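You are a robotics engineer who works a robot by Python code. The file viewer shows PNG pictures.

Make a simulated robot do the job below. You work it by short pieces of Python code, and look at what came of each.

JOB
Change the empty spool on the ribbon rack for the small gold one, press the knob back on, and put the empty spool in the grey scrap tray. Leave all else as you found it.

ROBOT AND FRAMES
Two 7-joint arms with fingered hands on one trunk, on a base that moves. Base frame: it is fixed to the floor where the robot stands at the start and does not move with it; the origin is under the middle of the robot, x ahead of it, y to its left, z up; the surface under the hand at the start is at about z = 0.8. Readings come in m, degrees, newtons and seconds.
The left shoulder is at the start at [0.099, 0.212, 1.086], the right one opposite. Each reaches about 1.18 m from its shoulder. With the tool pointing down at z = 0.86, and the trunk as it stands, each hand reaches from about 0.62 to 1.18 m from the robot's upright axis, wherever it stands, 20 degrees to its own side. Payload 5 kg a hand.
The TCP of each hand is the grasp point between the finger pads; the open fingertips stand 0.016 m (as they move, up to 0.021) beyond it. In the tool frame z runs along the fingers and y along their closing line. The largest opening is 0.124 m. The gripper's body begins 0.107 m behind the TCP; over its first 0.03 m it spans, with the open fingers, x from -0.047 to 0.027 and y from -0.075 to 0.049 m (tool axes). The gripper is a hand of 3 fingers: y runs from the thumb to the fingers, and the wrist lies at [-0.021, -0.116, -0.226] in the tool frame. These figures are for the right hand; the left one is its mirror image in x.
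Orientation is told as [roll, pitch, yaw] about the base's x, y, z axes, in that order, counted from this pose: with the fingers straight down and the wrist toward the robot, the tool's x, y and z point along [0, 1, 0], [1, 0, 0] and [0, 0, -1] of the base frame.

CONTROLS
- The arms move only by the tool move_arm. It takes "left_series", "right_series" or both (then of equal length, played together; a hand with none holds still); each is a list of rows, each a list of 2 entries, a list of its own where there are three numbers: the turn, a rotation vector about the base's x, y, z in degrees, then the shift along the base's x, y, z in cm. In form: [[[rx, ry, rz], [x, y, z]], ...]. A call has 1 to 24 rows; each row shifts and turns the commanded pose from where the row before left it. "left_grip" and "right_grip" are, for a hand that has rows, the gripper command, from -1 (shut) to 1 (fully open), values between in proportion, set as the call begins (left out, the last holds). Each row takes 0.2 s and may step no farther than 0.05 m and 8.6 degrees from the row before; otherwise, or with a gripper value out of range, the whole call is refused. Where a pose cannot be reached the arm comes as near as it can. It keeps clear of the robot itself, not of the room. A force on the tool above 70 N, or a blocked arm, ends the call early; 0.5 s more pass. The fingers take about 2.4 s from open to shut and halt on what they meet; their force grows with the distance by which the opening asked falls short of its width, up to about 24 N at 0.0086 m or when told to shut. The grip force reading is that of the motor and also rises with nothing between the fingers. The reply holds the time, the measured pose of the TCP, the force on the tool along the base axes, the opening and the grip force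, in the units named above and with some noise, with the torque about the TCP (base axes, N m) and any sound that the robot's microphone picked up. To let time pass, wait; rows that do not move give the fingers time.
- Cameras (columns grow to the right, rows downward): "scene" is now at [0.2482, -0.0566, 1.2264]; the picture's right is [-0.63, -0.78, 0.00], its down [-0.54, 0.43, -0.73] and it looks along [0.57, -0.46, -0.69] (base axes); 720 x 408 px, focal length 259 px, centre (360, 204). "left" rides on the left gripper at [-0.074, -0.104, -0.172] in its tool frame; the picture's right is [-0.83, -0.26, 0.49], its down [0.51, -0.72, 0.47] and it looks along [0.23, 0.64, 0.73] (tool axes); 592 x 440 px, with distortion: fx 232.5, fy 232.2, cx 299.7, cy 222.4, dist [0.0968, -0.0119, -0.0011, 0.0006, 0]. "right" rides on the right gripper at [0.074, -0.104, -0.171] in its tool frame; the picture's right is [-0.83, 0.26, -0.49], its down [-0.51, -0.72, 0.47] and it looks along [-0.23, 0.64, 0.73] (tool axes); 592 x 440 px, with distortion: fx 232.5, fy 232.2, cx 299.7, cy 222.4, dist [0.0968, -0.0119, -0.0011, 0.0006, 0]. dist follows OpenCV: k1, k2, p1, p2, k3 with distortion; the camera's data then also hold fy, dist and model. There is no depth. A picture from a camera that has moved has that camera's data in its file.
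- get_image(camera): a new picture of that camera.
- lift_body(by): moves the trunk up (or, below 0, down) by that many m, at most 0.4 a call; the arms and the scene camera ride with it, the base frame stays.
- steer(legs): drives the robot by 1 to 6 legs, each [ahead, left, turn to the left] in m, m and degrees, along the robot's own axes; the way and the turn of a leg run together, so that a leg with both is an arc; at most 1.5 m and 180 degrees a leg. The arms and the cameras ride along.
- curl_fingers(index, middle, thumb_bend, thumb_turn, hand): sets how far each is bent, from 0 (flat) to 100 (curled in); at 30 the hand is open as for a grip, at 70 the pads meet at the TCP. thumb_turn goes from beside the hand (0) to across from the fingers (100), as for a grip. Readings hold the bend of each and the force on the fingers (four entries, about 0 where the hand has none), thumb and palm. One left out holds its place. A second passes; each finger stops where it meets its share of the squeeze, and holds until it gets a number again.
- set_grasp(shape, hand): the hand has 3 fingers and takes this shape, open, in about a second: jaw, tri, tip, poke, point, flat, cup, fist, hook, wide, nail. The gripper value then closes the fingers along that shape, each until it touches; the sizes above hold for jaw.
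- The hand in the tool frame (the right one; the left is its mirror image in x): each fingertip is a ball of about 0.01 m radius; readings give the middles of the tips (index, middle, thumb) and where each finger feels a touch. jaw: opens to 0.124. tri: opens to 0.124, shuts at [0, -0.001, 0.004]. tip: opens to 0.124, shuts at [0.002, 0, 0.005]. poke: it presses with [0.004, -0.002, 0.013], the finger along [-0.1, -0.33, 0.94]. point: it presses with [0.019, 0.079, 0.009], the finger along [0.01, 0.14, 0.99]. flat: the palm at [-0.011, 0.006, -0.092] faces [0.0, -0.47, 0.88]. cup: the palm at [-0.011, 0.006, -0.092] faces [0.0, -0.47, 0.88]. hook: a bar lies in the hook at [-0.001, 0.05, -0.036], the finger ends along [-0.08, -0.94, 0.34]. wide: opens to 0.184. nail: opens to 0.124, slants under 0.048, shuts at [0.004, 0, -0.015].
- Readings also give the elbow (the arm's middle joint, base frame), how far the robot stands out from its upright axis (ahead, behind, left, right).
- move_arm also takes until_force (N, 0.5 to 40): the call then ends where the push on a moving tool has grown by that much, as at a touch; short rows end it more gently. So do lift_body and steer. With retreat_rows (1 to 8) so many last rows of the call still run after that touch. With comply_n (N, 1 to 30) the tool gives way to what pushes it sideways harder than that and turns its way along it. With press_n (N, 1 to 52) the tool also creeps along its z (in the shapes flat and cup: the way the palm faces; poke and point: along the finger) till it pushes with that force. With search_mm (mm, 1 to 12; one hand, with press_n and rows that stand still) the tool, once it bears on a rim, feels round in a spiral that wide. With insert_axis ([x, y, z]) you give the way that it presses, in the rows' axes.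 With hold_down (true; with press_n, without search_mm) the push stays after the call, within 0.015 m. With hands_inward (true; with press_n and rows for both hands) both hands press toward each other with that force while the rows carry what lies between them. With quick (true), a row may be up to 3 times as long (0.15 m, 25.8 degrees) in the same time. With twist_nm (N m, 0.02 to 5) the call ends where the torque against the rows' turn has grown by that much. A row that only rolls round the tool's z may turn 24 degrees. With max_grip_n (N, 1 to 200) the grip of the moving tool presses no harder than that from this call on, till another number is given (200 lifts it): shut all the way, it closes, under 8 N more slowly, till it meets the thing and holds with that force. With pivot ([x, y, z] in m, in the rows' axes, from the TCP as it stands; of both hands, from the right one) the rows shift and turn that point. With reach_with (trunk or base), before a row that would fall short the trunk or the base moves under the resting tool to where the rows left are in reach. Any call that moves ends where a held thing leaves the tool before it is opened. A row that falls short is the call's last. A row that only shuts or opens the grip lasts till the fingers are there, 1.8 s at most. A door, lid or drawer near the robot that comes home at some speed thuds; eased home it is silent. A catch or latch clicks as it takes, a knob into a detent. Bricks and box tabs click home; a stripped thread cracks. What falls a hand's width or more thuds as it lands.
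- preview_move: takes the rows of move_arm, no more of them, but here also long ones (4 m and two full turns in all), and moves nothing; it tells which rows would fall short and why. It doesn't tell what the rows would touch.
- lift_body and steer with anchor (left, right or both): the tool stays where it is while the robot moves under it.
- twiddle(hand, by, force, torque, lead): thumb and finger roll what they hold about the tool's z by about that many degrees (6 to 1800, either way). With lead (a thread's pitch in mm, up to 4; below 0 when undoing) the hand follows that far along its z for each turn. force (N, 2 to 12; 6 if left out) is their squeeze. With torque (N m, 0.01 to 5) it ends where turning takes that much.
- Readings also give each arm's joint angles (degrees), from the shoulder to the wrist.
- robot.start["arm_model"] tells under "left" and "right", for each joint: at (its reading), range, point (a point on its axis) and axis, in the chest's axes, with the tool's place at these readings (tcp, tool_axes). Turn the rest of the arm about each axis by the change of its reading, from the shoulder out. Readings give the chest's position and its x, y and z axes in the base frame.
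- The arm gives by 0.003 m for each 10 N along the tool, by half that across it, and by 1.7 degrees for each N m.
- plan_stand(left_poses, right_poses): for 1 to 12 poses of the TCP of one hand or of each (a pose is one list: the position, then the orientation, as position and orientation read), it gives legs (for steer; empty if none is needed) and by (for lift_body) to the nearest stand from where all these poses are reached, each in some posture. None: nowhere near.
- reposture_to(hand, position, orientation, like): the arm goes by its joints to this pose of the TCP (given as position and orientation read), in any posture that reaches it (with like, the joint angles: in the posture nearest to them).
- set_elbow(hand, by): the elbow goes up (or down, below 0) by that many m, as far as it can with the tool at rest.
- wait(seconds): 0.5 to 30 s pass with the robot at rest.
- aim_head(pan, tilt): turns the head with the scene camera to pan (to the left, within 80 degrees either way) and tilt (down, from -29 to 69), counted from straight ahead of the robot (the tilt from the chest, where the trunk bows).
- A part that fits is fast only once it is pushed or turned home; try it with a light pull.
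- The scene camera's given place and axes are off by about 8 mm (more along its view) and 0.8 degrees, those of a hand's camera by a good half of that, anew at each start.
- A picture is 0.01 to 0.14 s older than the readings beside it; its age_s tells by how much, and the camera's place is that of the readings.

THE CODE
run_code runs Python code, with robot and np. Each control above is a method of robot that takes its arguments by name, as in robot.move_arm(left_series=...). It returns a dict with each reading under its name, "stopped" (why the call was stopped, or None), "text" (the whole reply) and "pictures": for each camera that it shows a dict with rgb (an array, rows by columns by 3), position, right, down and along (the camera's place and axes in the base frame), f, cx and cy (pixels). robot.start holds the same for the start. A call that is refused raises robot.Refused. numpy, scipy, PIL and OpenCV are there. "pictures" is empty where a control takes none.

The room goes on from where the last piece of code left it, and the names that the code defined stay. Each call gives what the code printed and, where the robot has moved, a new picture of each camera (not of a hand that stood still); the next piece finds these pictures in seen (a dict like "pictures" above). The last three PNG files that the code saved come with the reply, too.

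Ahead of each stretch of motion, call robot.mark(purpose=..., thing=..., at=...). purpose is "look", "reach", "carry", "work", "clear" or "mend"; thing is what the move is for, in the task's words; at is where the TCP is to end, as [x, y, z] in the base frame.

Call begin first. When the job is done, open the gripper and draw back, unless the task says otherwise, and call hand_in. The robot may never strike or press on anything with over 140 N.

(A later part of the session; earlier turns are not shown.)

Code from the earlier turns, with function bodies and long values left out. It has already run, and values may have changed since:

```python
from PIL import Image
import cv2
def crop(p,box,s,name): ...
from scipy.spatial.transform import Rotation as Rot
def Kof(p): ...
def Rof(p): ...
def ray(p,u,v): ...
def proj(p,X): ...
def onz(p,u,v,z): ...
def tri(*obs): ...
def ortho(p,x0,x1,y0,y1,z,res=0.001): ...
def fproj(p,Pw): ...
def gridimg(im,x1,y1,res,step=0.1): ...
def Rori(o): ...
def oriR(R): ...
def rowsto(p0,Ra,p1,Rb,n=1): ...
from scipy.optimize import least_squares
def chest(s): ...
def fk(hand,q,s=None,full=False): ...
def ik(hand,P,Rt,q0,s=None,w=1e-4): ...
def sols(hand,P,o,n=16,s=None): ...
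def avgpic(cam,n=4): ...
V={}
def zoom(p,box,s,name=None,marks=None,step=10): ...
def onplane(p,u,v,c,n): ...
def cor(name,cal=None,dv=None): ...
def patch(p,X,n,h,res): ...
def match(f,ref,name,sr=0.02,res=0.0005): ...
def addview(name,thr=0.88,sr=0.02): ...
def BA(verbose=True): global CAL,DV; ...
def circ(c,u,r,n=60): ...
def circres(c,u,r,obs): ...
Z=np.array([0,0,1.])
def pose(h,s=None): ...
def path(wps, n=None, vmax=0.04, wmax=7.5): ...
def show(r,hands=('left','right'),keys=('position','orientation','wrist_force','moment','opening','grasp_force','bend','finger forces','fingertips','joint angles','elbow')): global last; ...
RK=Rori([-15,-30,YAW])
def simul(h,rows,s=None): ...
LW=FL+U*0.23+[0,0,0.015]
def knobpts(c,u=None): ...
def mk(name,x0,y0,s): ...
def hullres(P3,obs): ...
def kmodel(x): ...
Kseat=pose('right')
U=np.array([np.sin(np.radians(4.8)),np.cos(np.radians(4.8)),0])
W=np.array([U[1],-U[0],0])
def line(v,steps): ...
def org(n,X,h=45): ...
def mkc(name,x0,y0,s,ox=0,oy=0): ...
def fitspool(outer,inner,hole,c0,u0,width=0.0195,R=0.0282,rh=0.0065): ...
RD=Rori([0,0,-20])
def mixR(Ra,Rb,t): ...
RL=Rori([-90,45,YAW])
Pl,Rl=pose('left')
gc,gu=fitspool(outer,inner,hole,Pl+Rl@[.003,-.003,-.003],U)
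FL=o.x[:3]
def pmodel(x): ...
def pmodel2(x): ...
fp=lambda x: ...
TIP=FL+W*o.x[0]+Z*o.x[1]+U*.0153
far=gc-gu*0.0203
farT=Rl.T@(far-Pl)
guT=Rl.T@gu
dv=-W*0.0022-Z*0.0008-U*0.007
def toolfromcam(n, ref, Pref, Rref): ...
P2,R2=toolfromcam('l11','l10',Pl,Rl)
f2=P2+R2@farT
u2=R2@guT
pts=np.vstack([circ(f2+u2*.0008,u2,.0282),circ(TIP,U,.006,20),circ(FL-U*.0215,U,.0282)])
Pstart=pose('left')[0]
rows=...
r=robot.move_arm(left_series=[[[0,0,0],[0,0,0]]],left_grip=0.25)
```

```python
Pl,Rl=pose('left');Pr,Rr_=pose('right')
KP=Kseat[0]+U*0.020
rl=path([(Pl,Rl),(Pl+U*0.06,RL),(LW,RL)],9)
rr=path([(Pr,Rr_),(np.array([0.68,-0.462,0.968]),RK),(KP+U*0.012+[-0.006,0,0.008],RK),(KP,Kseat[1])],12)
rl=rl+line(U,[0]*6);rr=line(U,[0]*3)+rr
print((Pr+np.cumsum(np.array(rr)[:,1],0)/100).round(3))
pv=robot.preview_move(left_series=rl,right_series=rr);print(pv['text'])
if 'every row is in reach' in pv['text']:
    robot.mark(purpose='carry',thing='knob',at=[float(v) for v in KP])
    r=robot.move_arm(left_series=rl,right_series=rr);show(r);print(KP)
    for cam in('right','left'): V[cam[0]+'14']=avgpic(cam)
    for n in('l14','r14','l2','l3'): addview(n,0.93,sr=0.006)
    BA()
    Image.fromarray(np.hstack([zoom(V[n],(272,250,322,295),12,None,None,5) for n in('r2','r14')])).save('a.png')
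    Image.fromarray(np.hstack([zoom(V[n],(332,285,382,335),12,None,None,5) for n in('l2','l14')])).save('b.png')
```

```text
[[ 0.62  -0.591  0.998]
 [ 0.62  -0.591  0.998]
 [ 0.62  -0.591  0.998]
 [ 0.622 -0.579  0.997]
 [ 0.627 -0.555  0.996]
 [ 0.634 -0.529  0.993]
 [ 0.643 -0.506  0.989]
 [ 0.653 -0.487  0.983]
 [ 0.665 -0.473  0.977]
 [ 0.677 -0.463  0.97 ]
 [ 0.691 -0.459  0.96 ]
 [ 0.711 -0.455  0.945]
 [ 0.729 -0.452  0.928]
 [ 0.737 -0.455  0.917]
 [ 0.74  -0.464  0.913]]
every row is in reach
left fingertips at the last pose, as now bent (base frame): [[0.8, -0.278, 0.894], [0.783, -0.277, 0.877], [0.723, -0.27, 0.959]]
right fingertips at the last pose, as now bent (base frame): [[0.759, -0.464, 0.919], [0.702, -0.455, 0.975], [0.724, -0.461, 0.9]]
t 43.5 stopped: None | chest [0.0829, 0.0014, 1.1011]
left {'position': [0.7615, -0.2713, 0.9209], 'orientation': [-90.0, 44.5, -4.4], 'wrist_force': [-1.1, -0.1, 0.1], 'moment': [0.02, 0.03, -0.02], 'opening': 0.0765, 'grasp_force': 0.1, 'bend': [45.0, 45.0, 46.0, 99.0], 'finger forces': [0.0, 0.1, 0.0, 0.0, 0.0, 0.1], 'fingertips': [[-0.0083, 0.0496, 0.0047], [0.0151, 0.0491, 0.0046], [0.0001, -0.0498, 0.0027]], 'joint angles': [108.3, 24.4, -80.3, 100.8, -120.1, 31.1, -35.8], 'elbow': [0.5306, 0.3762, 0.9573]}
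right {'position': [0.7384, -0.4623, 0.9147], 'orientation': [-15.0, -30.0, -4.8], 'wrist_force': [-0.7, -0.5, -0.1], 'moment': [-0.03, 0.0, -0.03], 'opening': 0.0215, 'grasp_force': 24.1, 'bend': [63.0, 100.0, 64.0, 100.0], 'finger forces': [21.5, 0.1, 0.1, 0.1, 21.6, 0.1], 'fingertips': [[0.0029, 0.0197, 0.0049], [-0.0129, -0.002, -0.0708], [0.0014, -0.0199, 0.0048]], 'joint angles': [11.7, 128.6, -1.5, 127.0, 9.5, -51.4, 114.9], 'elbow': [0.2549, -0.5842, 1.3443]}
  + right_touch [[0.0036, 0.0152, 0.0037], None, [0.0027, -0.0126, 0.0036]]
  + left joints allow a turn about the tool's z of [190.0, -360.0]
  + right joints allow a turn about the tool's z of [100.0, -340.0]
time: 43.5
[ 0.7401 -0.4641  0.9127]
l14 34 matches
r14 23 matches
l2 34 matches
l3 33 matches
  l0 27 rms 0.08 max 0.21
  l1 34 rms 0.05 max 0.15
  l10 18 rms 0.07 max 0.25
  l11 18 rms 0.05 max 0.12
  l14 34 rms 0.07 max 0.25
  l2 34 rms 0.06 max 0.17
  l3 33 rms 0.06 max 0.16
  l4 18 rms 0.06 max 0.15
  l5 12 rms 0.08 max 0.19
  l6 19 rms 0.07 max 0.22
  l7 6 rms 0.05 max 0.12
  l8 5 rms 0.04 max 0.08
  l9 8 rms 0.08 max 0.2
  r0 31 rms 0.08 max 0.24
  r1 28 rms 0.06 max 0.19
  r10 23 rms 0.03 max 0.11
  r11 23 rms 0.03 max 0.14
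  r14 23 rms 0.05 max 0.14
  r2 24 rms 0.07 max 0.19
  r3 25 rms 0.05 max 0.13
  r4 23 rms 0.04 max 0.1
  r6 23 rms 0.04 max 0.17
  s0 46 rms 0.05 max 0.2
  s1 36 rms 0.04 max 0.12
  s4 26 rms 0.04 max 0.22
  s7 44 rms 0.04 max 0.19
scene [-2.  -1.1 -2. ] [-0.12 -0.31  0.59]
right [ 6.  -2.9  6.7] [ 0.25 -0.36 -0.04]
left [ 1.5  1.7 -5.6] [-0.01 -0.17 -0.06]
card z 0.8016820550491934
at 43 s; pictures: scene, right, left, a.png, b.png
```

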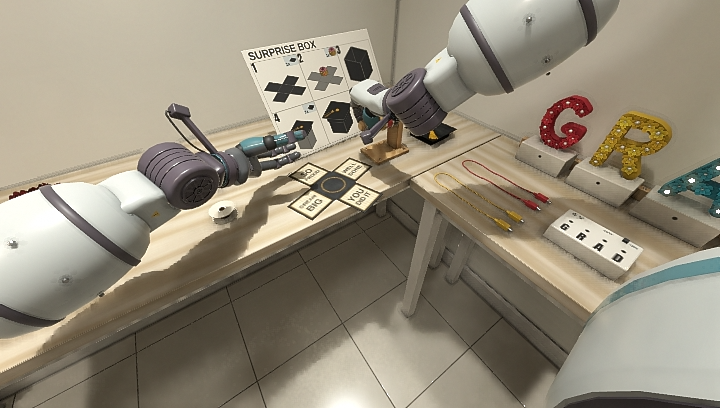

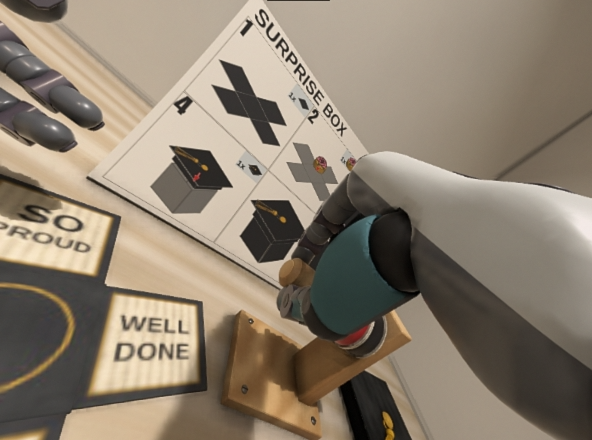

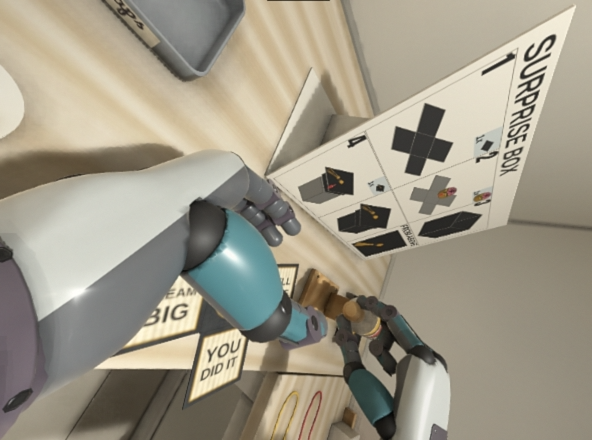

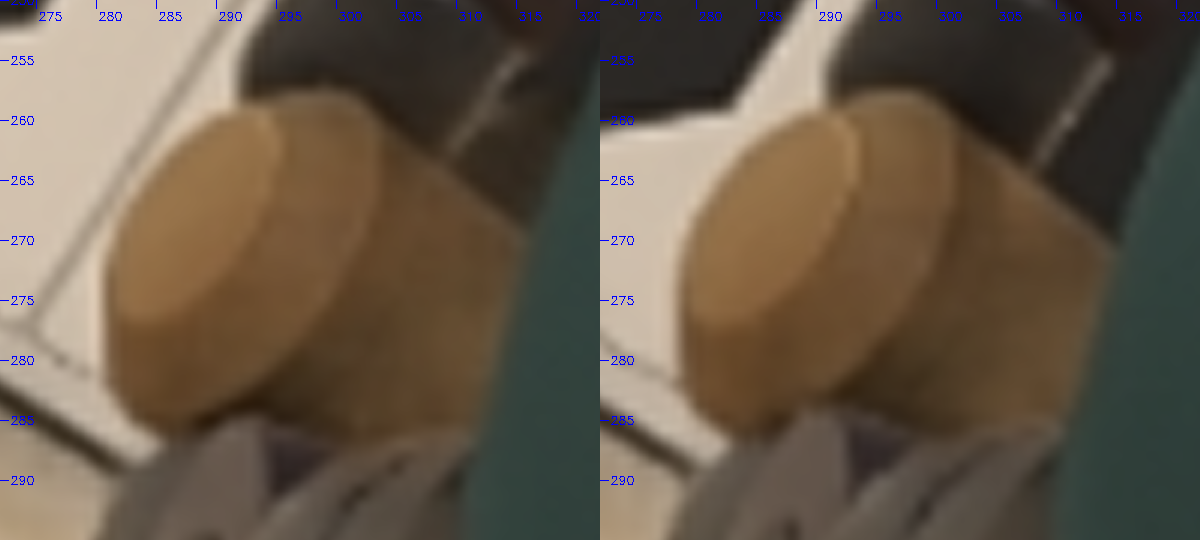

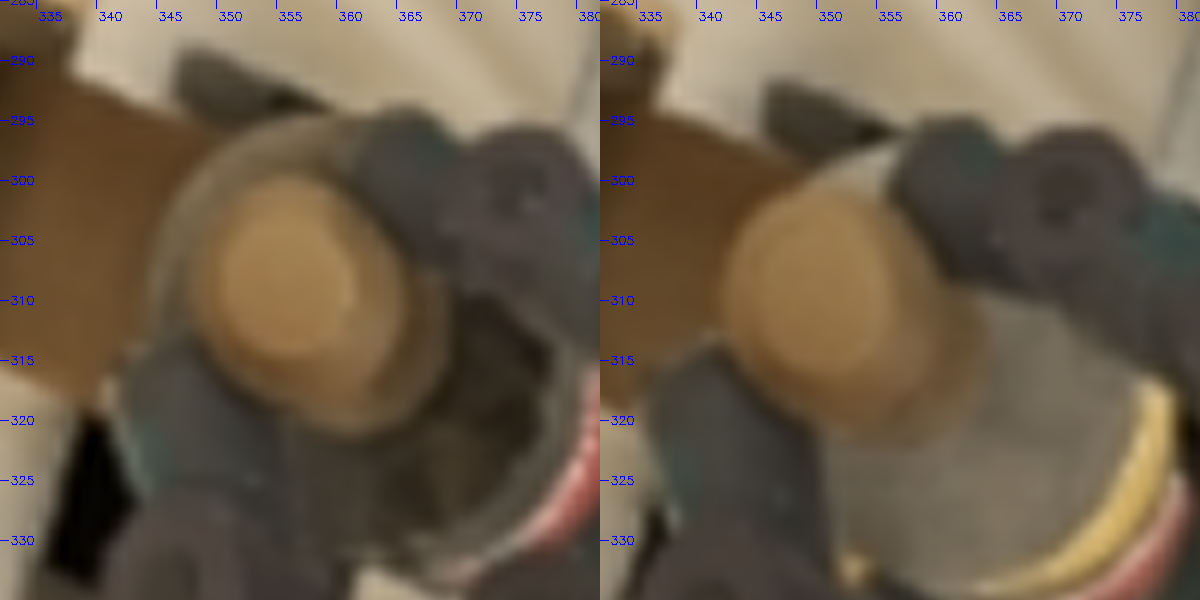

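```python
A=mkc('r2',272,250,12);B=mkc('l2',332,285,12);C=mkc('r14',272,250,12,600);D=mkc('l14',332,285,12,600)
ks=dict(top=[A(*p) for p in[(255,111),(283,150),(270,205),(225,275),(170,315),(130,320),(115,290),(125,230),(170,155),(215,120)]]+[B(*p) for p in[(290,192),(240,220),(222,285),(250,345),(295,355),(345,320),(350,255),(325,207)]],
 ring=[A(*p) for p in[(381,160),(365,240),(315,330),(255,395)]],
 sil=[A(*p) for p in[(320,89),(270,97),(105,280),(107,380),(135,425),(440,160),(520,230)]]+[B(*p) for p in[(290,175),(230,195),(192,260),(200,335),(255,400),(345,437),(410,415),(448,340),(430,265),(360,205)]])
kn=dict(top=[C(*p) for p in[(830,111),(858,150),(846,205),(800,277),(745,318),(707,323),(689,292),(698,230),(745,155),(790,120)]]+[D(*p) for p in[(825,207),(775,235),(757,300),(785,362),(830,372),(882,335),(888,270),(862,222)]],
 ring=[C(*p) for p in[(957,160),(942,240),(892,330),(835,392)]],
 sil=[C(*p) for p in[(895,89),(845,97),(679,280),(681,380),(710,428),(1020,163),(1105,240)]]+[D(*p) for p in[(830,187),(765,210),(724,285),(738,355),(800,420),(895,450),(960,420),(986,340),(965,290),(900,215)]])
def kres(ob,top,u,sh):
    R_,rt,hc,Ltot=sh;ring=top-u*hc
    P3=np.vstack([circ(top,u,rt,90),circ(ring,u,R_,90),circ(top-u*Ltot,u,R_,90)])
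    return np.r_[circres(top,u,rt,ob['top']),circres(ring,u,R_,ob['ring']),hullres(P3,ob['sil'])]
def lsq(f,x0):
    n=len(x0);return least_squares(f,x0,jac=lambda x:np.array([(f(x+e_)-f(x-e_))/2e-4 for e_ in np.eye(n)*1e-4]).T,x_scale=.001)
def axis(x): u=U+W*x[0]*40+Z*x[1]*40;return u/np.linalg.norm(u)
o=lsq(lambda x:kres(ks,x[:3],U,x[3:]),np.r_[FL+U*.027,.0143,.0095,.005,.025]);print(o.x,np.abs(o.fun).max(),o.fun.std());SH=o.x[3:];Ktop0=o.x[:3]
o=lsq(lambda x:kres(ks,x[:3],axis(x[3:]),SH),np.r_[Ktop0,0,0]);u0=axis(o.x[3:]);t0=o.x[:3];print('seated axis',np.degrees([u0@W,u0[2]]))
o=lsq(lambda x:kres(kn,x[:3],axis(x[3:]),SH),np.r_[Ktop0+U*.02,0,0]);u1=axis(o.x[3:]);t1=o.x[:3];print('now axis',np.degrees([u1@W,u1[2]]),np.abs(o.fun).max(),o.fun.std())
wuz=lambda d:np.array([d@W,d@U,d[2]])*1000
print('top',wuz(t1-t0),'mouth',wuz((t1-u1*SH[3])-(t0-u0*SH[3])),'seated top vs TIP',wuz(t0-TIP))
P2,R2=toolfromcam('r14','r2',*Kseat);print('tool by cam',wuz(P2-Kseat[0]),Rot.from_matrix(R2@Kseat[1].T).as_rotvec(degrees=True),'by reading',wuz(pose('right')[0]-Kseat[0]))
```

```text
[ 0.7435 -0.4725  0.9104  0.0143  0.009   0.005   0.0256] 1.2001263326508194 0.3820657148485668
seated axis [1.1018 0.0291]
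now axis [0.795  1.0941] 1.1610498154990034 0.40050123592420916
top [-1.9804 23.2697  1.6903] mouth [-1.8432 23.2721  1.2141] seated top vs TIP [ 1.4127 10.4745 -0.7117]
tool by cam [-0.9401 21.2884  2.3534] [-0.2948  0.1545 -0.1387] by reading [-1.8158 21.6239  2.    ]
at 43 s; pictures: none, as the robot has not moved
```

```python
Pr14=pose('right');mouth=t1-u1*SH[3];mouth0=t0-u0*SH[3]
mT=Pr14[1].T@(mouth-Pr14[0])
dv=W*0.0018-Z*0.0012-U*0.005
robot.mark(purpose='work',thing='knob',at=[float(v) for v in Pr14[0]+dv-U*0.018])
r=robot.move_arm(right_series=[[[0,0,0],[float(v) for v in dv*50]]]*2);show(r,('right',))
V['r15']=avgpic('right');V['l15']=avgpic('left');addview('r15',0.93,sr=0.006);BA(False)
P2,R2=toolfromcam('r15','r14',*Pr14);print('mouth vs seat',wuz(P2+R2@mT-mouth0),'reading',wuz(pose('right')[0]+pose('right')[1]@mT-mouth0))
```

```text
t 44.1 stopped: None | chest [0.0828, 0.0012, 1.1011]
right {'position': [0.7411, -0.4685, 0.9144], 'orientation': [-15.0, -30.0, -4.8], 'wrist_force': [0.0, 0.3, -0.1], 'moment': [0.0, 0.02, 0.01], 'opening': 0.0215, 'grasp_force': 24.2, 'bend': [62.0, 100.0, 64.0, 100.0], 'finger forces': [22.4, 0.0, 0.1, 0.0, 22.2, 0.0], 'fingertips': [[0.0036, 0.0208, 0.005], [-0.0129, -0.002, -0.0708], [0.0011, -0.0189, 0.0032]], 'joint angles': [11.6, 128.2, -1.6, 126.3, 9.2, -50.8, 114.7], 'elbow': [0.2498, -0.5899, 1.3423]}
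  + right_touch [[0.0039, 0.0147, 0.0036], None, [0.0018, -0.0129, 0.0039]]
  + right joints allow a turn about the tool's z of [100.0, -340.0]
time: 44.1
r15 23 matches
mouth vs seat [ 1.2281 17.9789  0.6492] reading [ 1.3661 17.3198  0.9141]
at 44 s; pictures: scene, right
```

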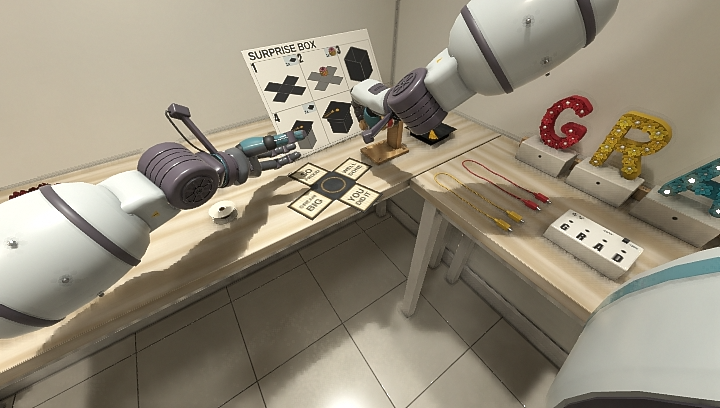

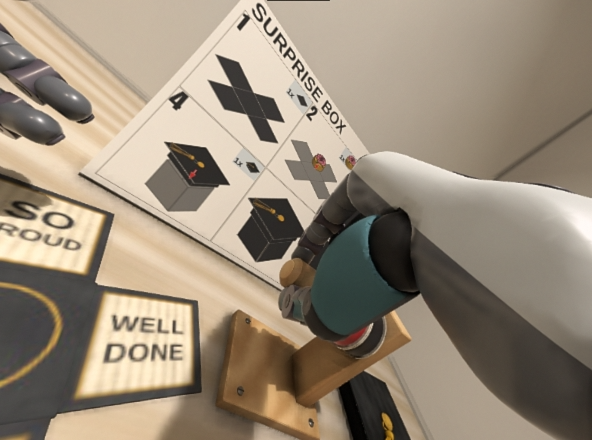

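```python
Image.fromarray(np.hstack([zoom(V[n],(272,250,322,295),12,None,None,5) for n in('r14','r15')])).save('a.png')
Image.fromarray(np.hstack([zoom(V[n],(332,285,382,335),12,None,None,5) for n in('l14','l15')])).save('b.png')
addview('l15',0.93,sr=0.006);BA(False)
def shift(n1,n2,box,sr=6,s=8):
    x0,y0,x1,y1=box;f=lambda n,b:cv2.warpAffine(V[n]['rgb'],np.array([[s,0,-b[0]*s],[0,s,-b[1]*s]],float),((b[2]-b[0])*s,(b[3]-b[1])*s),flags=cv2.INTER_CUBIC).astype(np.float32)
    g=lambda im:im[...,0]-im[...,2]
    m=cv2.matchTemplate(g(f(n2,(x0-sr,y0-sr,x1+sr,y1+sr))),g(f(n1,box)),cv2.TM_CCOEFF_NORMED);_,mx,_,(i,j)=cv2.minMaxLoc(m);return mx,i/s-sr,j/s-sr
print(shift('r14','r15',(277,255,310,288)),shift('l14','l15',(340,299,365,324)))
```

```text
l15 34 matches
(0.9884660243988037, 0.625, 0.0) (0.9916478991508484, 1.875, -1.25)
at 44 s; pictures: a.png, b.png
```

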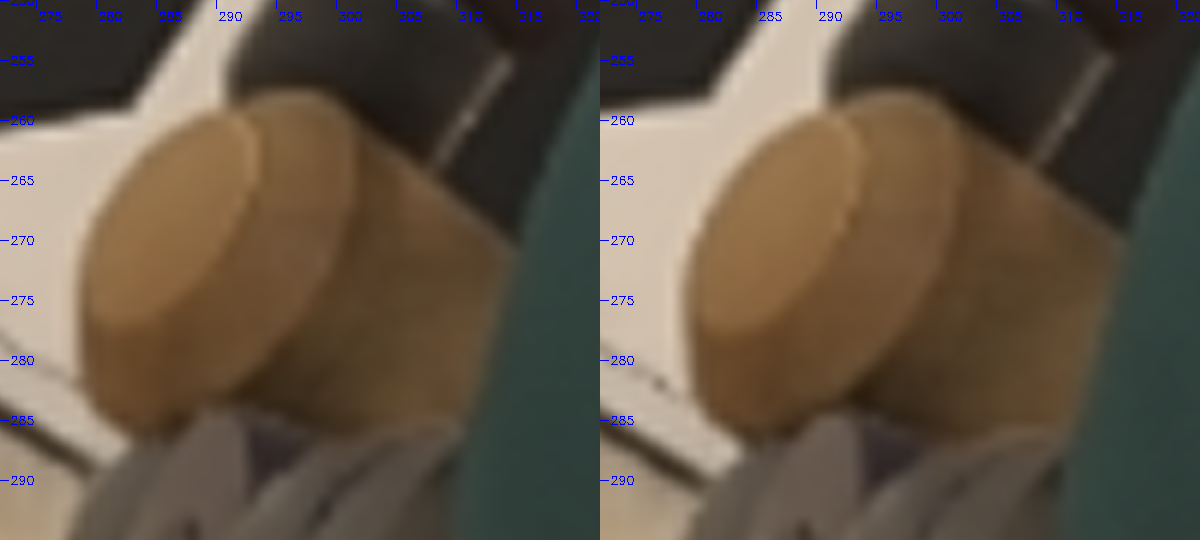

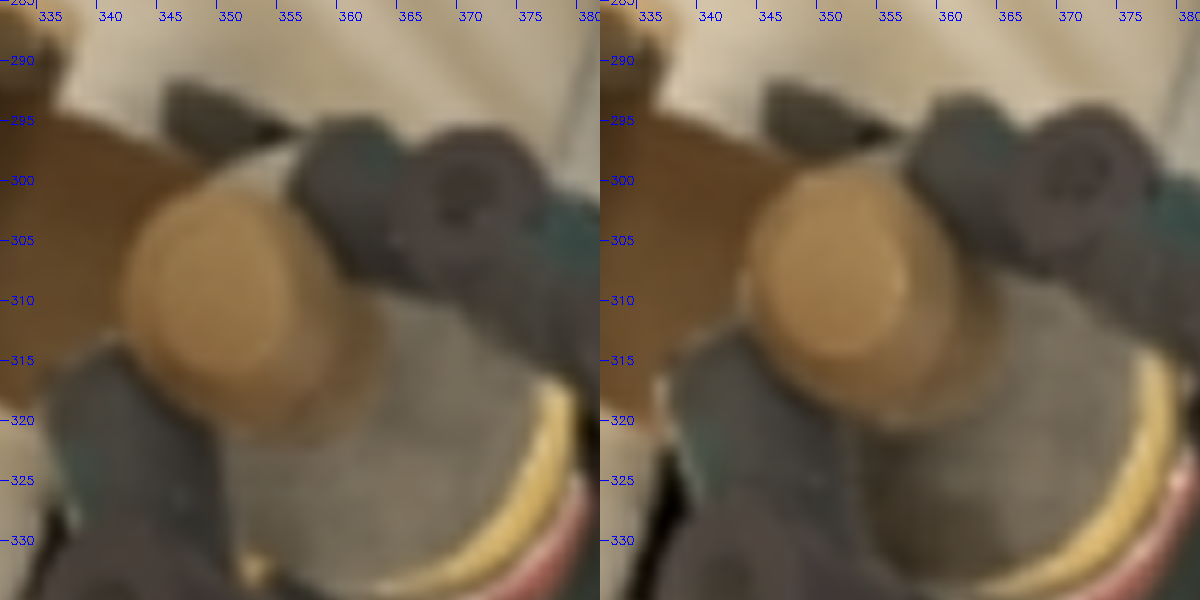

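```python
u_r=fproj(cor('r14'),t1)[0]+[0.45,0.1];u_l=fproj(cor('l14'),t1)[0]+[1.9,-1.25]
t2,er=tri((cor('r15'),*u_r),(cor('l15'),*u_l));off=wuz(t2-u1*SH[3]-mouth0);print('mouth vs seat',off,er)
cw=-np.clip(off[0],-1.2,1.2)*0.0008;cz=-np.clip(off[2],-1,1)*0.001
Pstart=pose('right')[0]
rows=[[[0,0,0],[float(v) for v in (W*cw+Z*cz-U*0.001)*100]]]+line(-U,[.001,.0015,.0015,.002,.002,.002,.002,.002,.002,.002,.002,.001])
r=robot.move_arm(right_series=rows,until_force=16);show(r,('right',));print('went',wuz(pose('right')[0]-Pstart),'vs seat',wuz(pose('right')[0]-Kseat[0]))
V['r16']=avgpic('right');V['l16']=avgpic('left')
Image.fromarray(np.hstack([zoom(V[n],(272,250,322,295),12,None,None,5) for n in('r2','r16')])).save('a.png')
Image.fromarray(np.hstack([zoom(V[n],(332,285,382,335),12,None,None,5) for n in('l2','l16')])).save('b.png')
```

```text
mouth vs seat [ 1.2469 17.5776  0.9579] [np.float64(0.0001), np.float64(0.0001)]
t 47.1 stopped: None | chest [0.0817, 0.0003, 1.0998]
right {'position': [0.7379, -0.4863, 0.913], 'orientation': [-14.9, -30.0, -4.8], 'wrist_force': [2.4, 8.2, 1.1], 'moment': [0.05, 0.03, 0.02], 'opening': 0.022, 'grasp_force': 23.6, 'bend': [62.0, 100.0, 64.0, 100.0], 'finger forces': [22.2, 0.0, 0.0, 0.0, 20.4, 0.0], 'fingertips': [[0.0034, 0.0214, 0.0049], [-0.0129, -0.002, -0.0708], [0.0026, -0.0199, 0.0027]], 'joint angles': [14.5, 126.5, -4.6, 125.5, 7.9, -48.4, 113.8], 'elbow': [0.2372, -0.5963, 1.3343]}
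  + right_touch [[0.0038, 0.0149, 0.0035], None, [0.0045, -0.0132, 0.0048]]
  + right joints allow a turn about the tool's z of [100.0, -340.0]
  + heard snap
time: 47.1
went [ -1.6993 -18.0053  -1.4   ] vs seat [-0.3058 -2.3338  0.3   ]
at 47 s; pictures: scene, right, a.png, b.png
```

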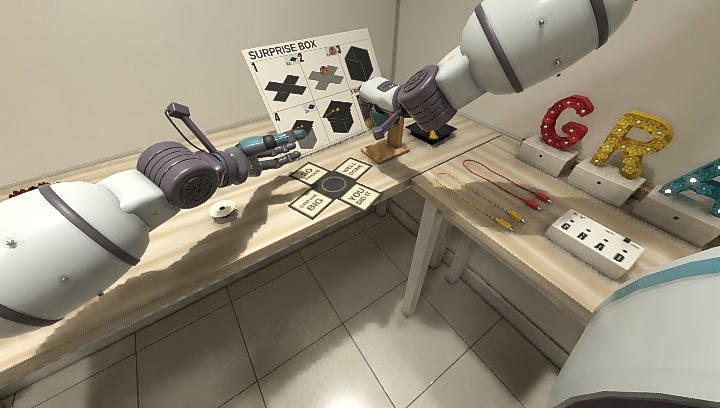

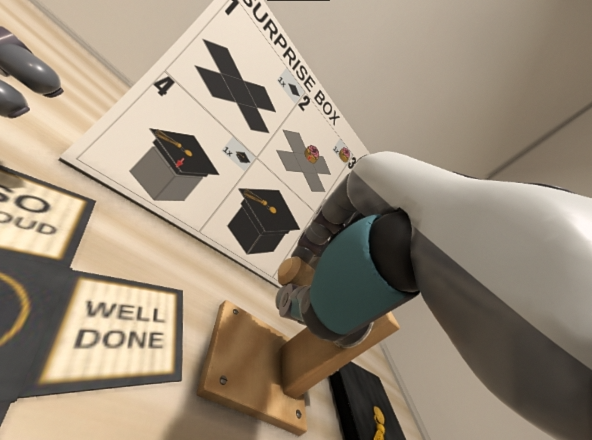

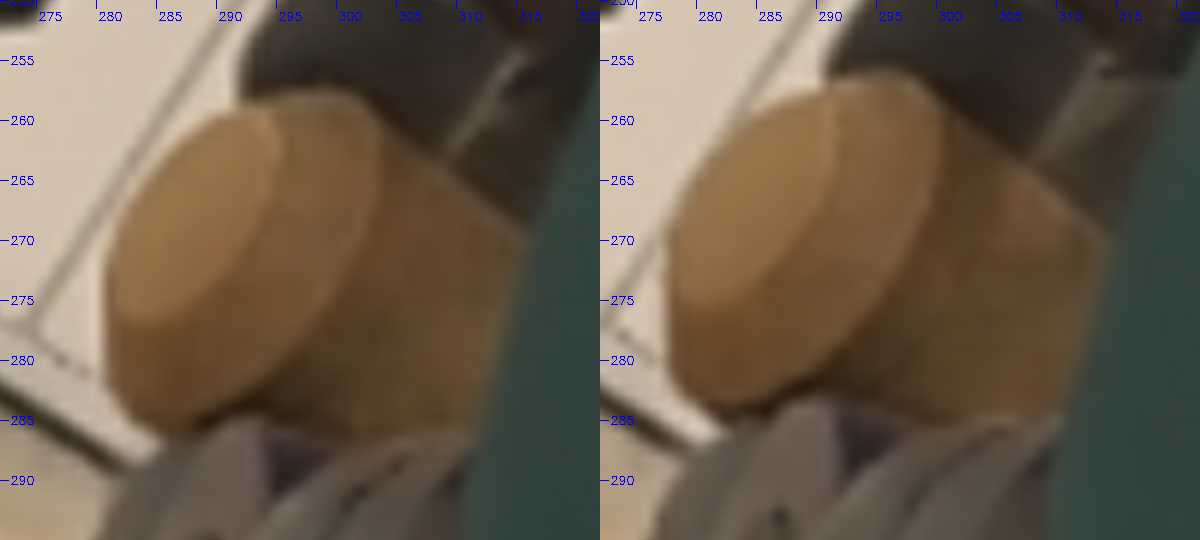

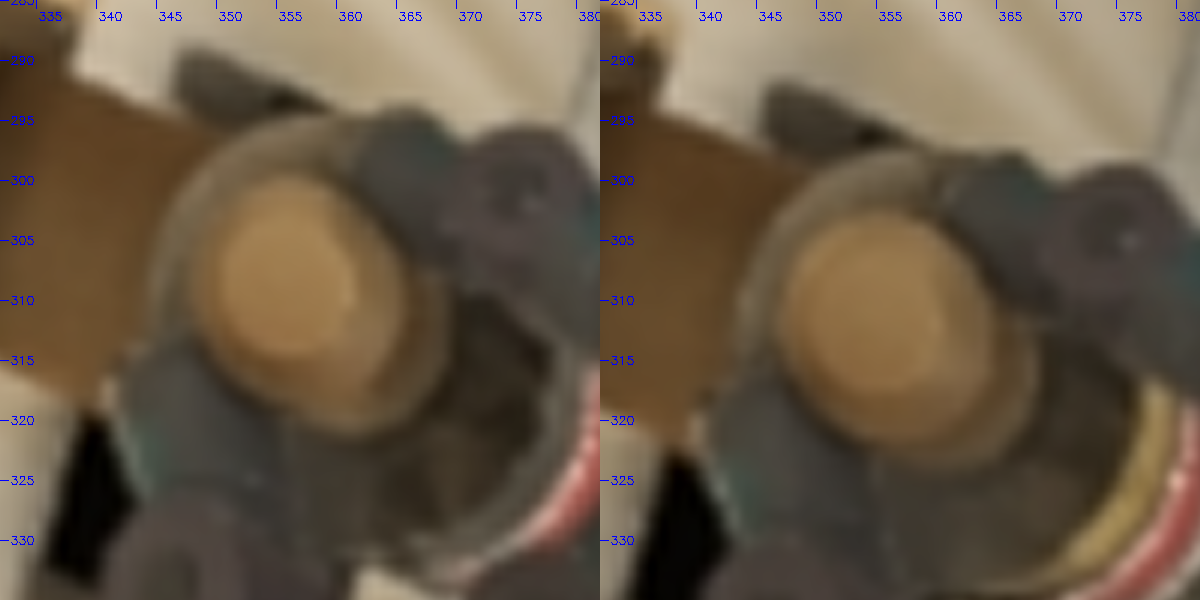

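```python
for n in('r16','l16'): addview(n,0.93,sr=0.006)
BA(False)
def knobat(nr,nl):
    sr_=shift('r2',nr,(279,255,305,286));sl_=shift('l2',nl,(346,298,369,322))
    X,er=tri((cor(nr),*(fproj(cor('r2'),t0)[0]+sr_[1:])),(cor(nl),*(fproj(cor('l2'),t0)[0]+sl_[1:])));return wuz(X-t0),np.array(er)
print('knob vs first seat',knobat('r16','l16'))
robot.mark(purpose='work',thing='knob',at=[float(v) for v in Kseat[0]+U*0.001])
r=robot.move_arm(right_series=line(U,[.002,.002]));print(r['right_wrist_force'],wuz(np.array(r['right_position'])-Kseat[0]))
r=robot.move_arm(right_series=line(U,[.0007]*4+[0,0]),until_force=3);show(r,('right',));print(wuz(pose('right')[0]-Kseat[0]))
V['r17']=avgpic('right');V['l17']=avgpic('left')
for n in('r17','l17'): addview(n,0.93,sr=0.006)
BA(False);print('knob vs first seat',knobat('r17','l17'))
```

```text
r16 24 matches
l16 34 matches
knob vs first seat (array([ 0.118 ,  0.3796, -0.1638]), array([0., 0.]))
[2.1, 1.8, 2.2] [-0.4389 -1.9435  0.    ]
t 49.1 stopped: stopped in row 4 (right hand): the force on the tool changed by as much as was asked; the commanded pose now lies on the row's line, as far along as the tool got | chest [0.0818, 0.0008, 1.1006]
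right {'position': [0.7383, -0.4849, 0.9141], 'orientation': [-15.0, -30.0, -5.1], 'wrist_force': [0.3, -1.0, 3.3], 'moment': [0.03, 0.0, -0.03], 'opening': 0.0217, 'grasp_force': 24.3, 'bend': [62.0, 100.0, 64.0, 100.0], 'finger forces': [22.4, 0.1, 0.1, 0.0, 20.4, 0.1], 'fingertips': [[0.0027, 0.021, 0.0042], [-0.0129, -0.002, -0.0708], [0.0019, -0.0206, 0.0032]], 'joint angles': [13.8, 126.7, -4.0, 125.6, 8.1, -49.1, 113.9], 'elbow': [0.2388, -0.5954, 1.3381]}
  + right_touch [[0.004, 0.0153, 0.0044], None, [0.0033, -0.0111, 0.0039]]
  + right joints allow a turn about the tool's z of [100.0, -340.0]
  + stopped in row 4 (right hand) the force on the tool changed by as much as was asked; the commanded pose now lies on the row's line, as far along as the tool got
time: 49.1
[-0.0243 -0.9052  1.4   ]
r17 24 matches
l17 34 matches
knob vs first seat (array([-0.0551,  0.3736,  0.1494]), array([0.0001, 0.0001]))
at 49 s; pictures: scene
```

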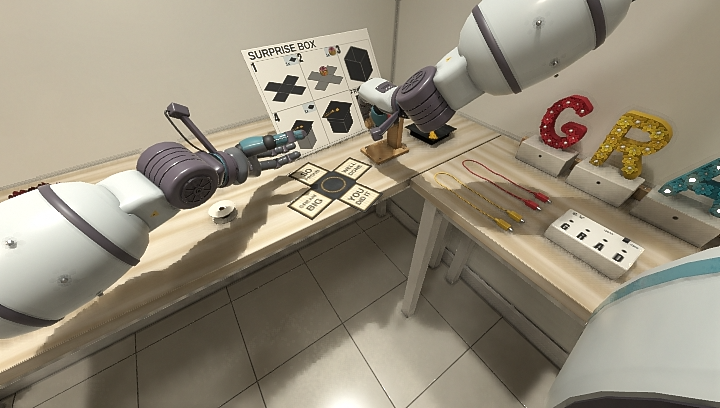

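```python
r=robot.move_arm(right_series=line(U,[.0007]*3+[0,0]),until_force=2.5);show(r,('right',));print(wuz(pose('right')[0]-Kseat[0]))
V['r18']=avgpic('right');V['l18']=avgpic('left')
for n in('r18','l18'): addview(n,0.93,sr=0.006)
BA(False);print('knob vs first seat',knobat('r18','l18'))
```

```text
t 50.3 stopped: stopped in row 4 (right hand): the force on the tool changed by as much as was asked; the commanded pose now lies on the row's line, as far along as the tool got | chest [0.0819, 0.0008, 1.1006]
right {'position': [0.7384, -0.4846, 0.9141], 'orientation': [-14.9, -30.1, -5.2], 'wrist_force': [0.9, -0.9, 0.4], 'moment': [0.04, -0.03, -0.11], 'opening': 0.0216, 'grasp_force': 23.8, 'bend': [62.0, 100.0, 64.0, 100.0], 'finger forces': [22.0, 0.0, 0.0, 0.0, 20.4, 0.0], 'fingertips': [[0.0027, 0.021, 0.0042], [-0.0129, -0.002, -0.0708], [0.0019, -0.0206, 0.0032]], 'joint angles': [13.9, 126.7, -4.0, 125.7, 8.2, -49.1, 113.9], 'elbow': [0.2388, -0.5954, 1.3381]}
  + right_touch [[0.0037, 0.0152, 0.0039], None, [0.0028, -0.0124, 0.0047]]
  + right joints allow a turn about the tool's z of [100.0, -340.0]
  + stopped in row 4 (right hand) the force on the tool changed by as much as was asked; the commanded pose now lies on the row's line, as far along as the tool got
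time: 50.3
[ 0.0502 -0.5979  1.4   ]
r18 24 matches
l18 34 matches
knob vs first seat (array([0.0002, 0.2652, 0.171 ]), array([0.0001, 0.0001]))
at 50 s; pictures: scene
```

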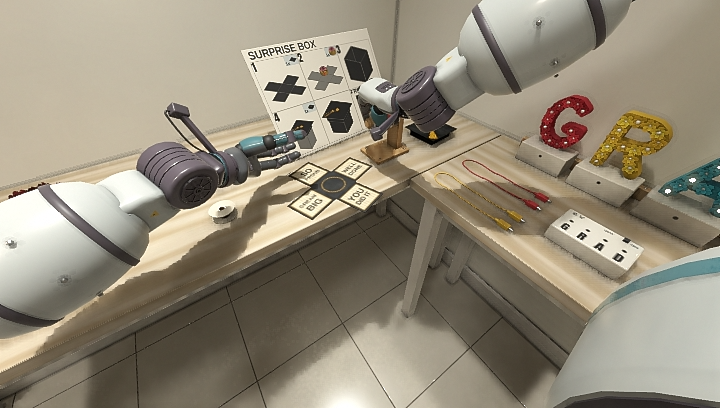

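```python
Etop,er=tri((cor('l8'),255+236/7,215+367/7),(cor('l9'),222.5,384.3));print(Etop,er,onz(cor('l9'),222.5,384.3,0.8217))
Etop=onz(cor('l8'),255+236/7,215+367/7,0.8220);print(Etop)
robot.mark(purpose='clear',thing='knob',at=[0.62,-0.59,1.02])
r=robot.move_arm(right_series=[[[0,0,0],[0,0,0]]],right_grip=0.0);show(r,('right',))
EG=Etop-RD[:,0]*0.003;EG[2]=0.8200
Pl,Rl=pose('left');Pr,Rr_=pose('right')
wl=[(Pl,Rl),(np.array([0.772,-0.12,0.90]),mixR(Rl,RD,.85)),(EG+[0,0,0.045],RD),(EG+[0,0,0.025],RD)]
wr=[(Pr,Rr_),(Pr-RK[:,2]*0.06+U*0.008,RK),(np.array([0.62,-0.58,1.03]),RK)]
rl=path(wl);n=len(rl);rr=path(wr,n)
pv=robot.preview_move(left_series=rl,right_series=rr);print(n,pv['text'])
if 'every row is in reach' in pv['text'] and r['right_opening']>0.05:
    robot.mark(purpose='reach',thing='empty spool',at=[float(v) for v in EG])
    r=robot.move_arm(left_series=rl,right_series=rr);show(r)
    for cam in('scene','right','left'): V[cam[0]+'19']=avgpic(cam)
    for n in('s19','r19','l19'): addview(n,0.92,sr=0.006)
    BA(False)
    pts=np.vstack([circ(Etop,Z,.0282),circ(Etop,Z,.0065,20)])
    zoom(V['l19'],(255,225,355,335),8,'a.png',fproj(cor('l19'),pts),5)
    pts=np.vstack([circ(t0,U,SH[1],30),circ(t0-U*SH[2],U,SH[0],40),circ(t0-U*SH[3],U,SH[0],40)])
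    u,v=fproj(cor('r19'),FL)[0].astype(int);zoom(V['r19'],(u-45,v-45,u+65,v+55),9,'b.png',fproj(cor('r19'),pts),5)
```

```text
[ 0.7765 -0.0707  0.823 ] [np.float64(0.0), np.float64(0.0)] [ 0.7773 -0.0697  0.8217]
[ 0.7773 -0.0705  0.822 ]
t 52.1 stopped: None | chest [0.082, 0.0008, 1.1006]
right {'position': [0.7384, -0.4844, 0.9139], 'orientation': [-14.9, -30.0, -4.9], 'wrist_force': [-0.7, 0.1, 0.1], 'moment': [0.03, 0.0, -0.01], 'opening': 0.0609, 'grasp_force': 0.0, 'bend': [49.0, 93.0, 50.0, 100.0], 'finger forces': [0.1, 0.0, 0.0, 0.0, 0.0, 0.1], 'fingertips': [[-0.0003, 0.0413, 0.0048], [-0.0127, -0.0038, -0.0569], [0.0004, -0.0426, 0.0033]], 'joint angles': [13.9, 126.7, -4.0, 125.7, 8.1, -49.0, 113.8], 'elbow': [0.2388, -0.5954, 1.3381]}
  + left_mean force [0.06, -0.01, -0.15]
  + right_mean force [0.25, -0.24, 0.51]
  + right joints allow a turn about the tool's z of [100.0, -340.0]
time: 52.1
18 every row is in reach
left fingertips at the last pose, as now bent (base frame): [[0.82, -0.099, 0.84], [0.828, -0.076, 0.84], [0.729, -0.058, 0.842]]
right fingertips at the last pose, as now bent (base frame): [[0.657, -0.586, 1.045], [0.587, -0.576, 1.077], [0.585, -0.579, 1.005]]
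t 56.2 stopped: None | chest [0.0831, 0.0, 1.099]
left {'position': [0.7768, -0.0734, 0.8458], 'orientation': [0.2, 0.0, -20.0], 'wrist_force': [-0.3, -0.1, -0.2], 'moment': [0.0, 0.01, -0.01], 'opening': 0.0765, 'grasp_force': 0.1, 'bend': [45.0, 45.0, 46.0, 99.0], 'finger forces': [0.0, 0.1, 0.0, 0.0, 0.0, 0.0], 'fingertips': [[-0.0083, 0.0496, 0.0047], [0.0151, 0.0491, 0.0046], [0.0001, -0.0498, 0.0027]], 'joint angles': [138.0, 26.5, -106.5, 104.9, -117.9, 59.2, -110.2], 'elbow': [0.5371, 0.3967, 1.1674]}
right {'position': [0.62, -0.5806, 1.0296], 'orientation': [-15.0, -30.0, -5.3], 'wrist_force': [0.1, 0.3, -0.4], 'moment': [0.0, 0.0, 0.01], 'opening': 0.0612, 'grasp_force': 0.1, 'bend': [49.0, 93.0, 50.0, 100.0], 'finger forces': [0.0, 0.1, 0.0, 0.0, 0.0, 0.0], 'fingertips': [[-0.0003, 0.0413, 0.0048], [-0.0127, -0.0038, -0.0569], [0.0004, -0.0426, 0.0033]], 'joint angles': [52.3, 133.7, -34.9, 131.0, 10.5, -29.6, 108.3], 'elbow': [0.0396, -0.575, 1.3989]}
  + left joints allow a turn about the tool's z of [40.0, -320.0]
  + right joints allow a turn about the tool's z of [120.0, -360.0]
time: 56.2
s19 47 matches
r19 30 matches
l19 4 matches
at 56 s; pictures: scene, right, left, a.png, b.png
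```

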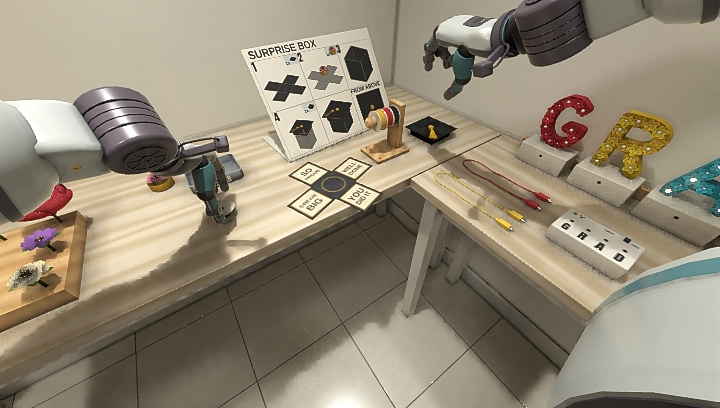

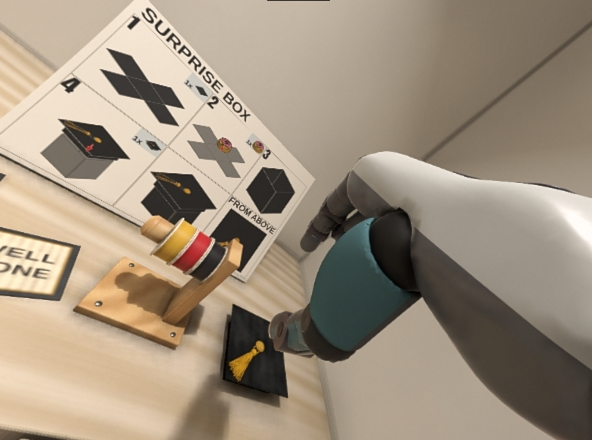

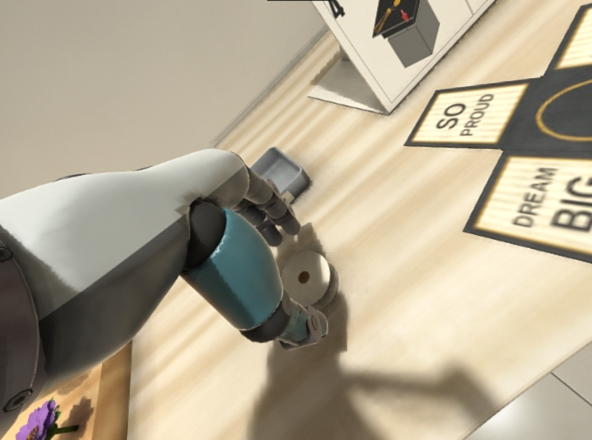

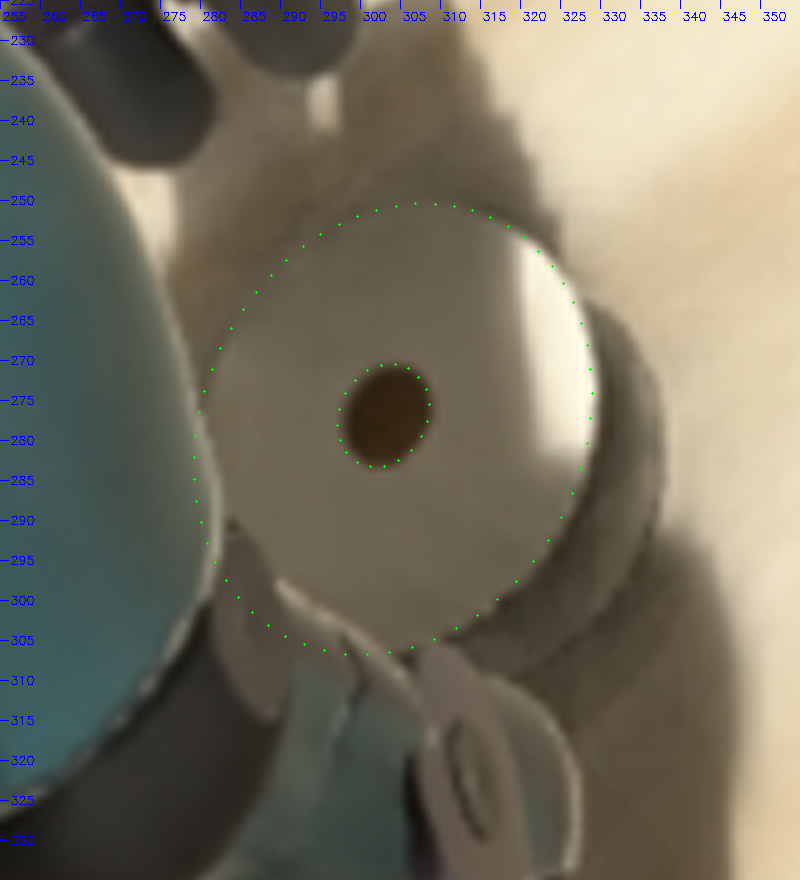

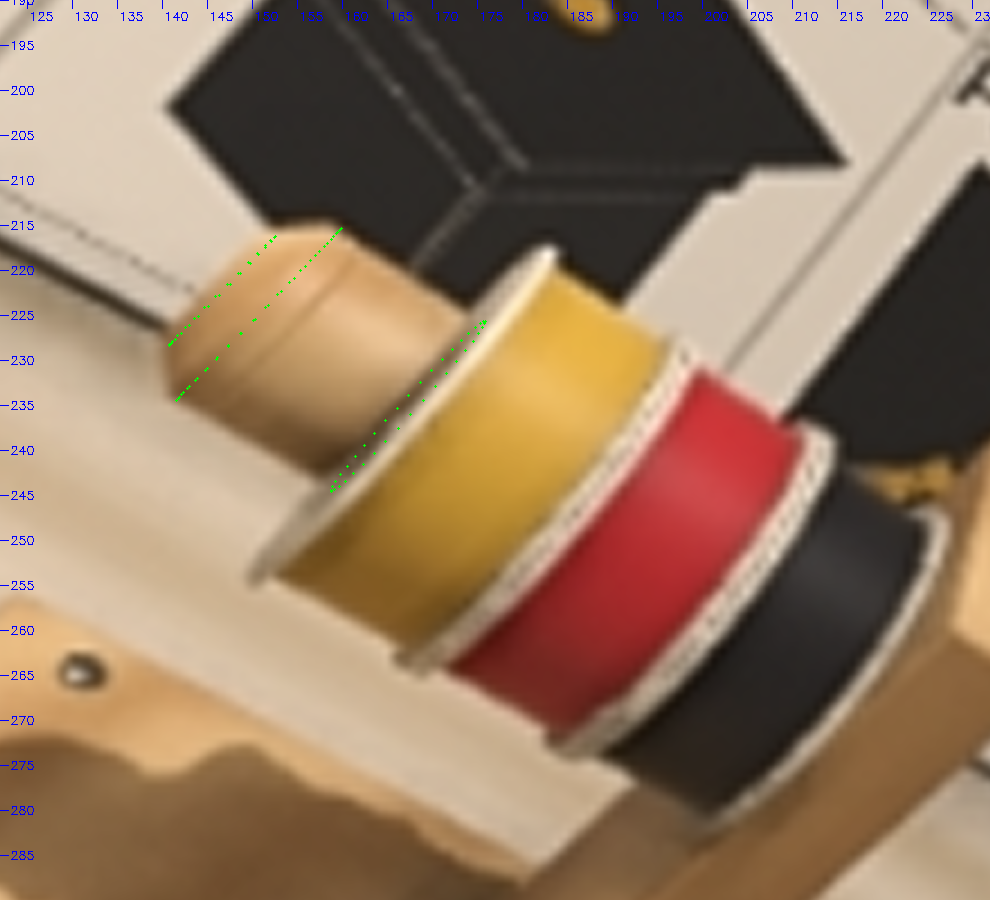

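```python
cs=lambda x,y:(cor('s0'),130+x/7-.5,130+y/7-.5);cl=lambda x,y:(cor('l0'),270+x/7-.5,220+y/7-.5)
for o_ in((cs(374,277),cl(217,305)),(cs(703,168),cl(538,143)),(cs(422,396),cl(283,574))): print(tri(*o_))
ims=[gridimg(ortho(cor(n),0.84,1.04,-0.2,0.02,0.832,0.0004),1.04,0.02,0.0004,0.05) for n in('s0','l0')]
Image.fromarray(np.hstack(ims)).save('a.png')
```

```text
(array([ 0.9885, -0.04  ,  0.8253]), [np.float64(0.0008), np.float64(0.0008)])
(array([ 0.9803, -0.1616,  0.8282]), [np.float64(0.0008), np.float64(0.0008)])
(array([ 0.8951, -0.0358,  0.828 ]), [np.float64(0.0006), np.float64(0.0006)])
at 56 s; pictures: a.png
```

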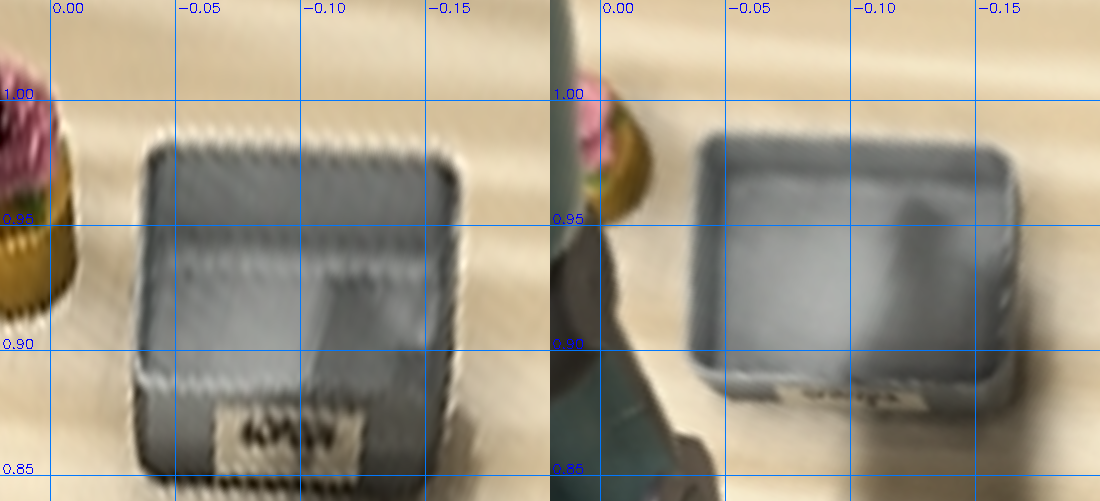

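```python
RT=Rori([0,0,-80]);TC=np.array([0.938,-0.101,0.0])
TP=TC-RT[:,0]*0.003;TP[2]=0.829
r=robot.move_arm(left_series=path([pose('left'),(EG,RD)],4));show(r,('left',))
if r['stopped'] is None:
    r=robot.move_arm(left_series=[[[0,0,0],[0,0,0]]]*2,left_grip=-1,max_grip_n=13);show(r,('left',))
    Pl,Rl=pose('left')
    rows=path([(Pl,Rl),(Pl+[0.005,0,0.035],mixR(Rl,RT,.05)),(np.array([0.86,-0.088,0.878]),mixR(Rl,RT,.55)),(TP+[-0.004,0,0.035],RT),(TP,RT)])
    pv=robot.preview_move(left_series=rows);print(len(rows),pv['text'])
    print((Pl+np.cumsum(np.array(rows)[:,1],0)/100).round(3))
```

```text
t 57.2 stopped: None | chest [0.0833, -0.0001, 1.099]
left {'position': [0.7765, -0.0736, 0.8188], 'orientation': [0.2, 0.0, -20.0], 'wrist_force': [0.6, 0.5, 0.5], 'moment': [0.03, -0.01, 0.02], 'opening': 0.0765, 'grasp_force': 0.0, 'bend': [45.0, 45.0, 46.0, 99.0], 'finger forces': [0.1, 0.0, 0.1, 0.0, 0.0, 0.0], 'fingertips': [[-0.0083, 0.0496, 0.0047], [0.0151, 0.0491, 0.0046], [0.0001, -0.0498, 0.0027]], 'joint angles': [136.0, 26.2, -107.3, 104.6, -120.5, 58.5, -109.0], 'elbow': [0.541, 0.3931, 1.15]}
  + left joints allow a turn about the tool's z of [40.0, -320.0]
time: 57.2
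t 59.3 stopped: None | chest [0.0832, -0.0001, 1.099]
left {'position': [0.7764, -0.0736, 0.8191], 'orientation': [0.1, 0.0, -20.0], 'wrist_force': [-0.2, 0.0, -0.7], 'moment': [0.0, 0.0, -0.03], 'opening': 0.0404, 'grasp_force': 12.7, 'bend': [59.0, 58.0, 55.0, 100.0], 'finger forces': [3.6, 4.3, 0.0, 0.0, 7.8, 0.1], 'fingertips': [[-0.0083, 0.0264, 0.0049], [0.0163, 0.0284, 0.0047], [0.0002, -0.0316, 0.0034]], 'joint angles': [136.0, 26.2, -107.2, 104.6, -120.5, 58.5, -109.0], 'elbow': [0.5376, 0.3935, 1.1532]}
  + left_mean force [0.09, 0.04, 0.16]
  + left_touch [[-0.0057, 0.0242, -0.0038], [0.0112, 0.0257, 0.0126], [0.0006, -0.0271, 0.0005]]
  + right_mean force [-0.05, 0.03, 0.01]
  + left joints allow a turn about the tool's z of [40.0, -320.0]
time: 59.3
13 left hand would fall short: row 7, 8, 9, 10, 11, 12 (row 7: joint 7 at its end (1 is at the shoulder); short by 0.004 m and 2.0 degrees; another posture of the arm reaches the last pose; with reach_with the robot looks for a place from which the rows are in reach)
left fingertips at the last pose, as now bent (base frame): [[0.931, -0.131, 0.825], [0.955, -0.127, 0.824], [0.929, -0.071, 0.826]]
[[ 0.778 -0.074  0.835]
 [ 0.782 -0.074  0.855]
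 [ 0.793 -0.075  0.864]
 [ 0.809 -0.078  0.871]
 [ 0.828 -0.082  0.875]
 [ 0.847 -0.085  0.877]
 [ 0.864 -0.089  0.878]
 [ 0.883 -0.093  0.877]
 [ 0.903 -0.097  0.875]
 [ 0.919 -0.1    0.871]
 [ 0.93  -0.101  0.865]
 [ 0.934 -0.102  0.845]
 [ 0.935 -0.102  0.829]]
at 59 s; pictures: scene, left
```

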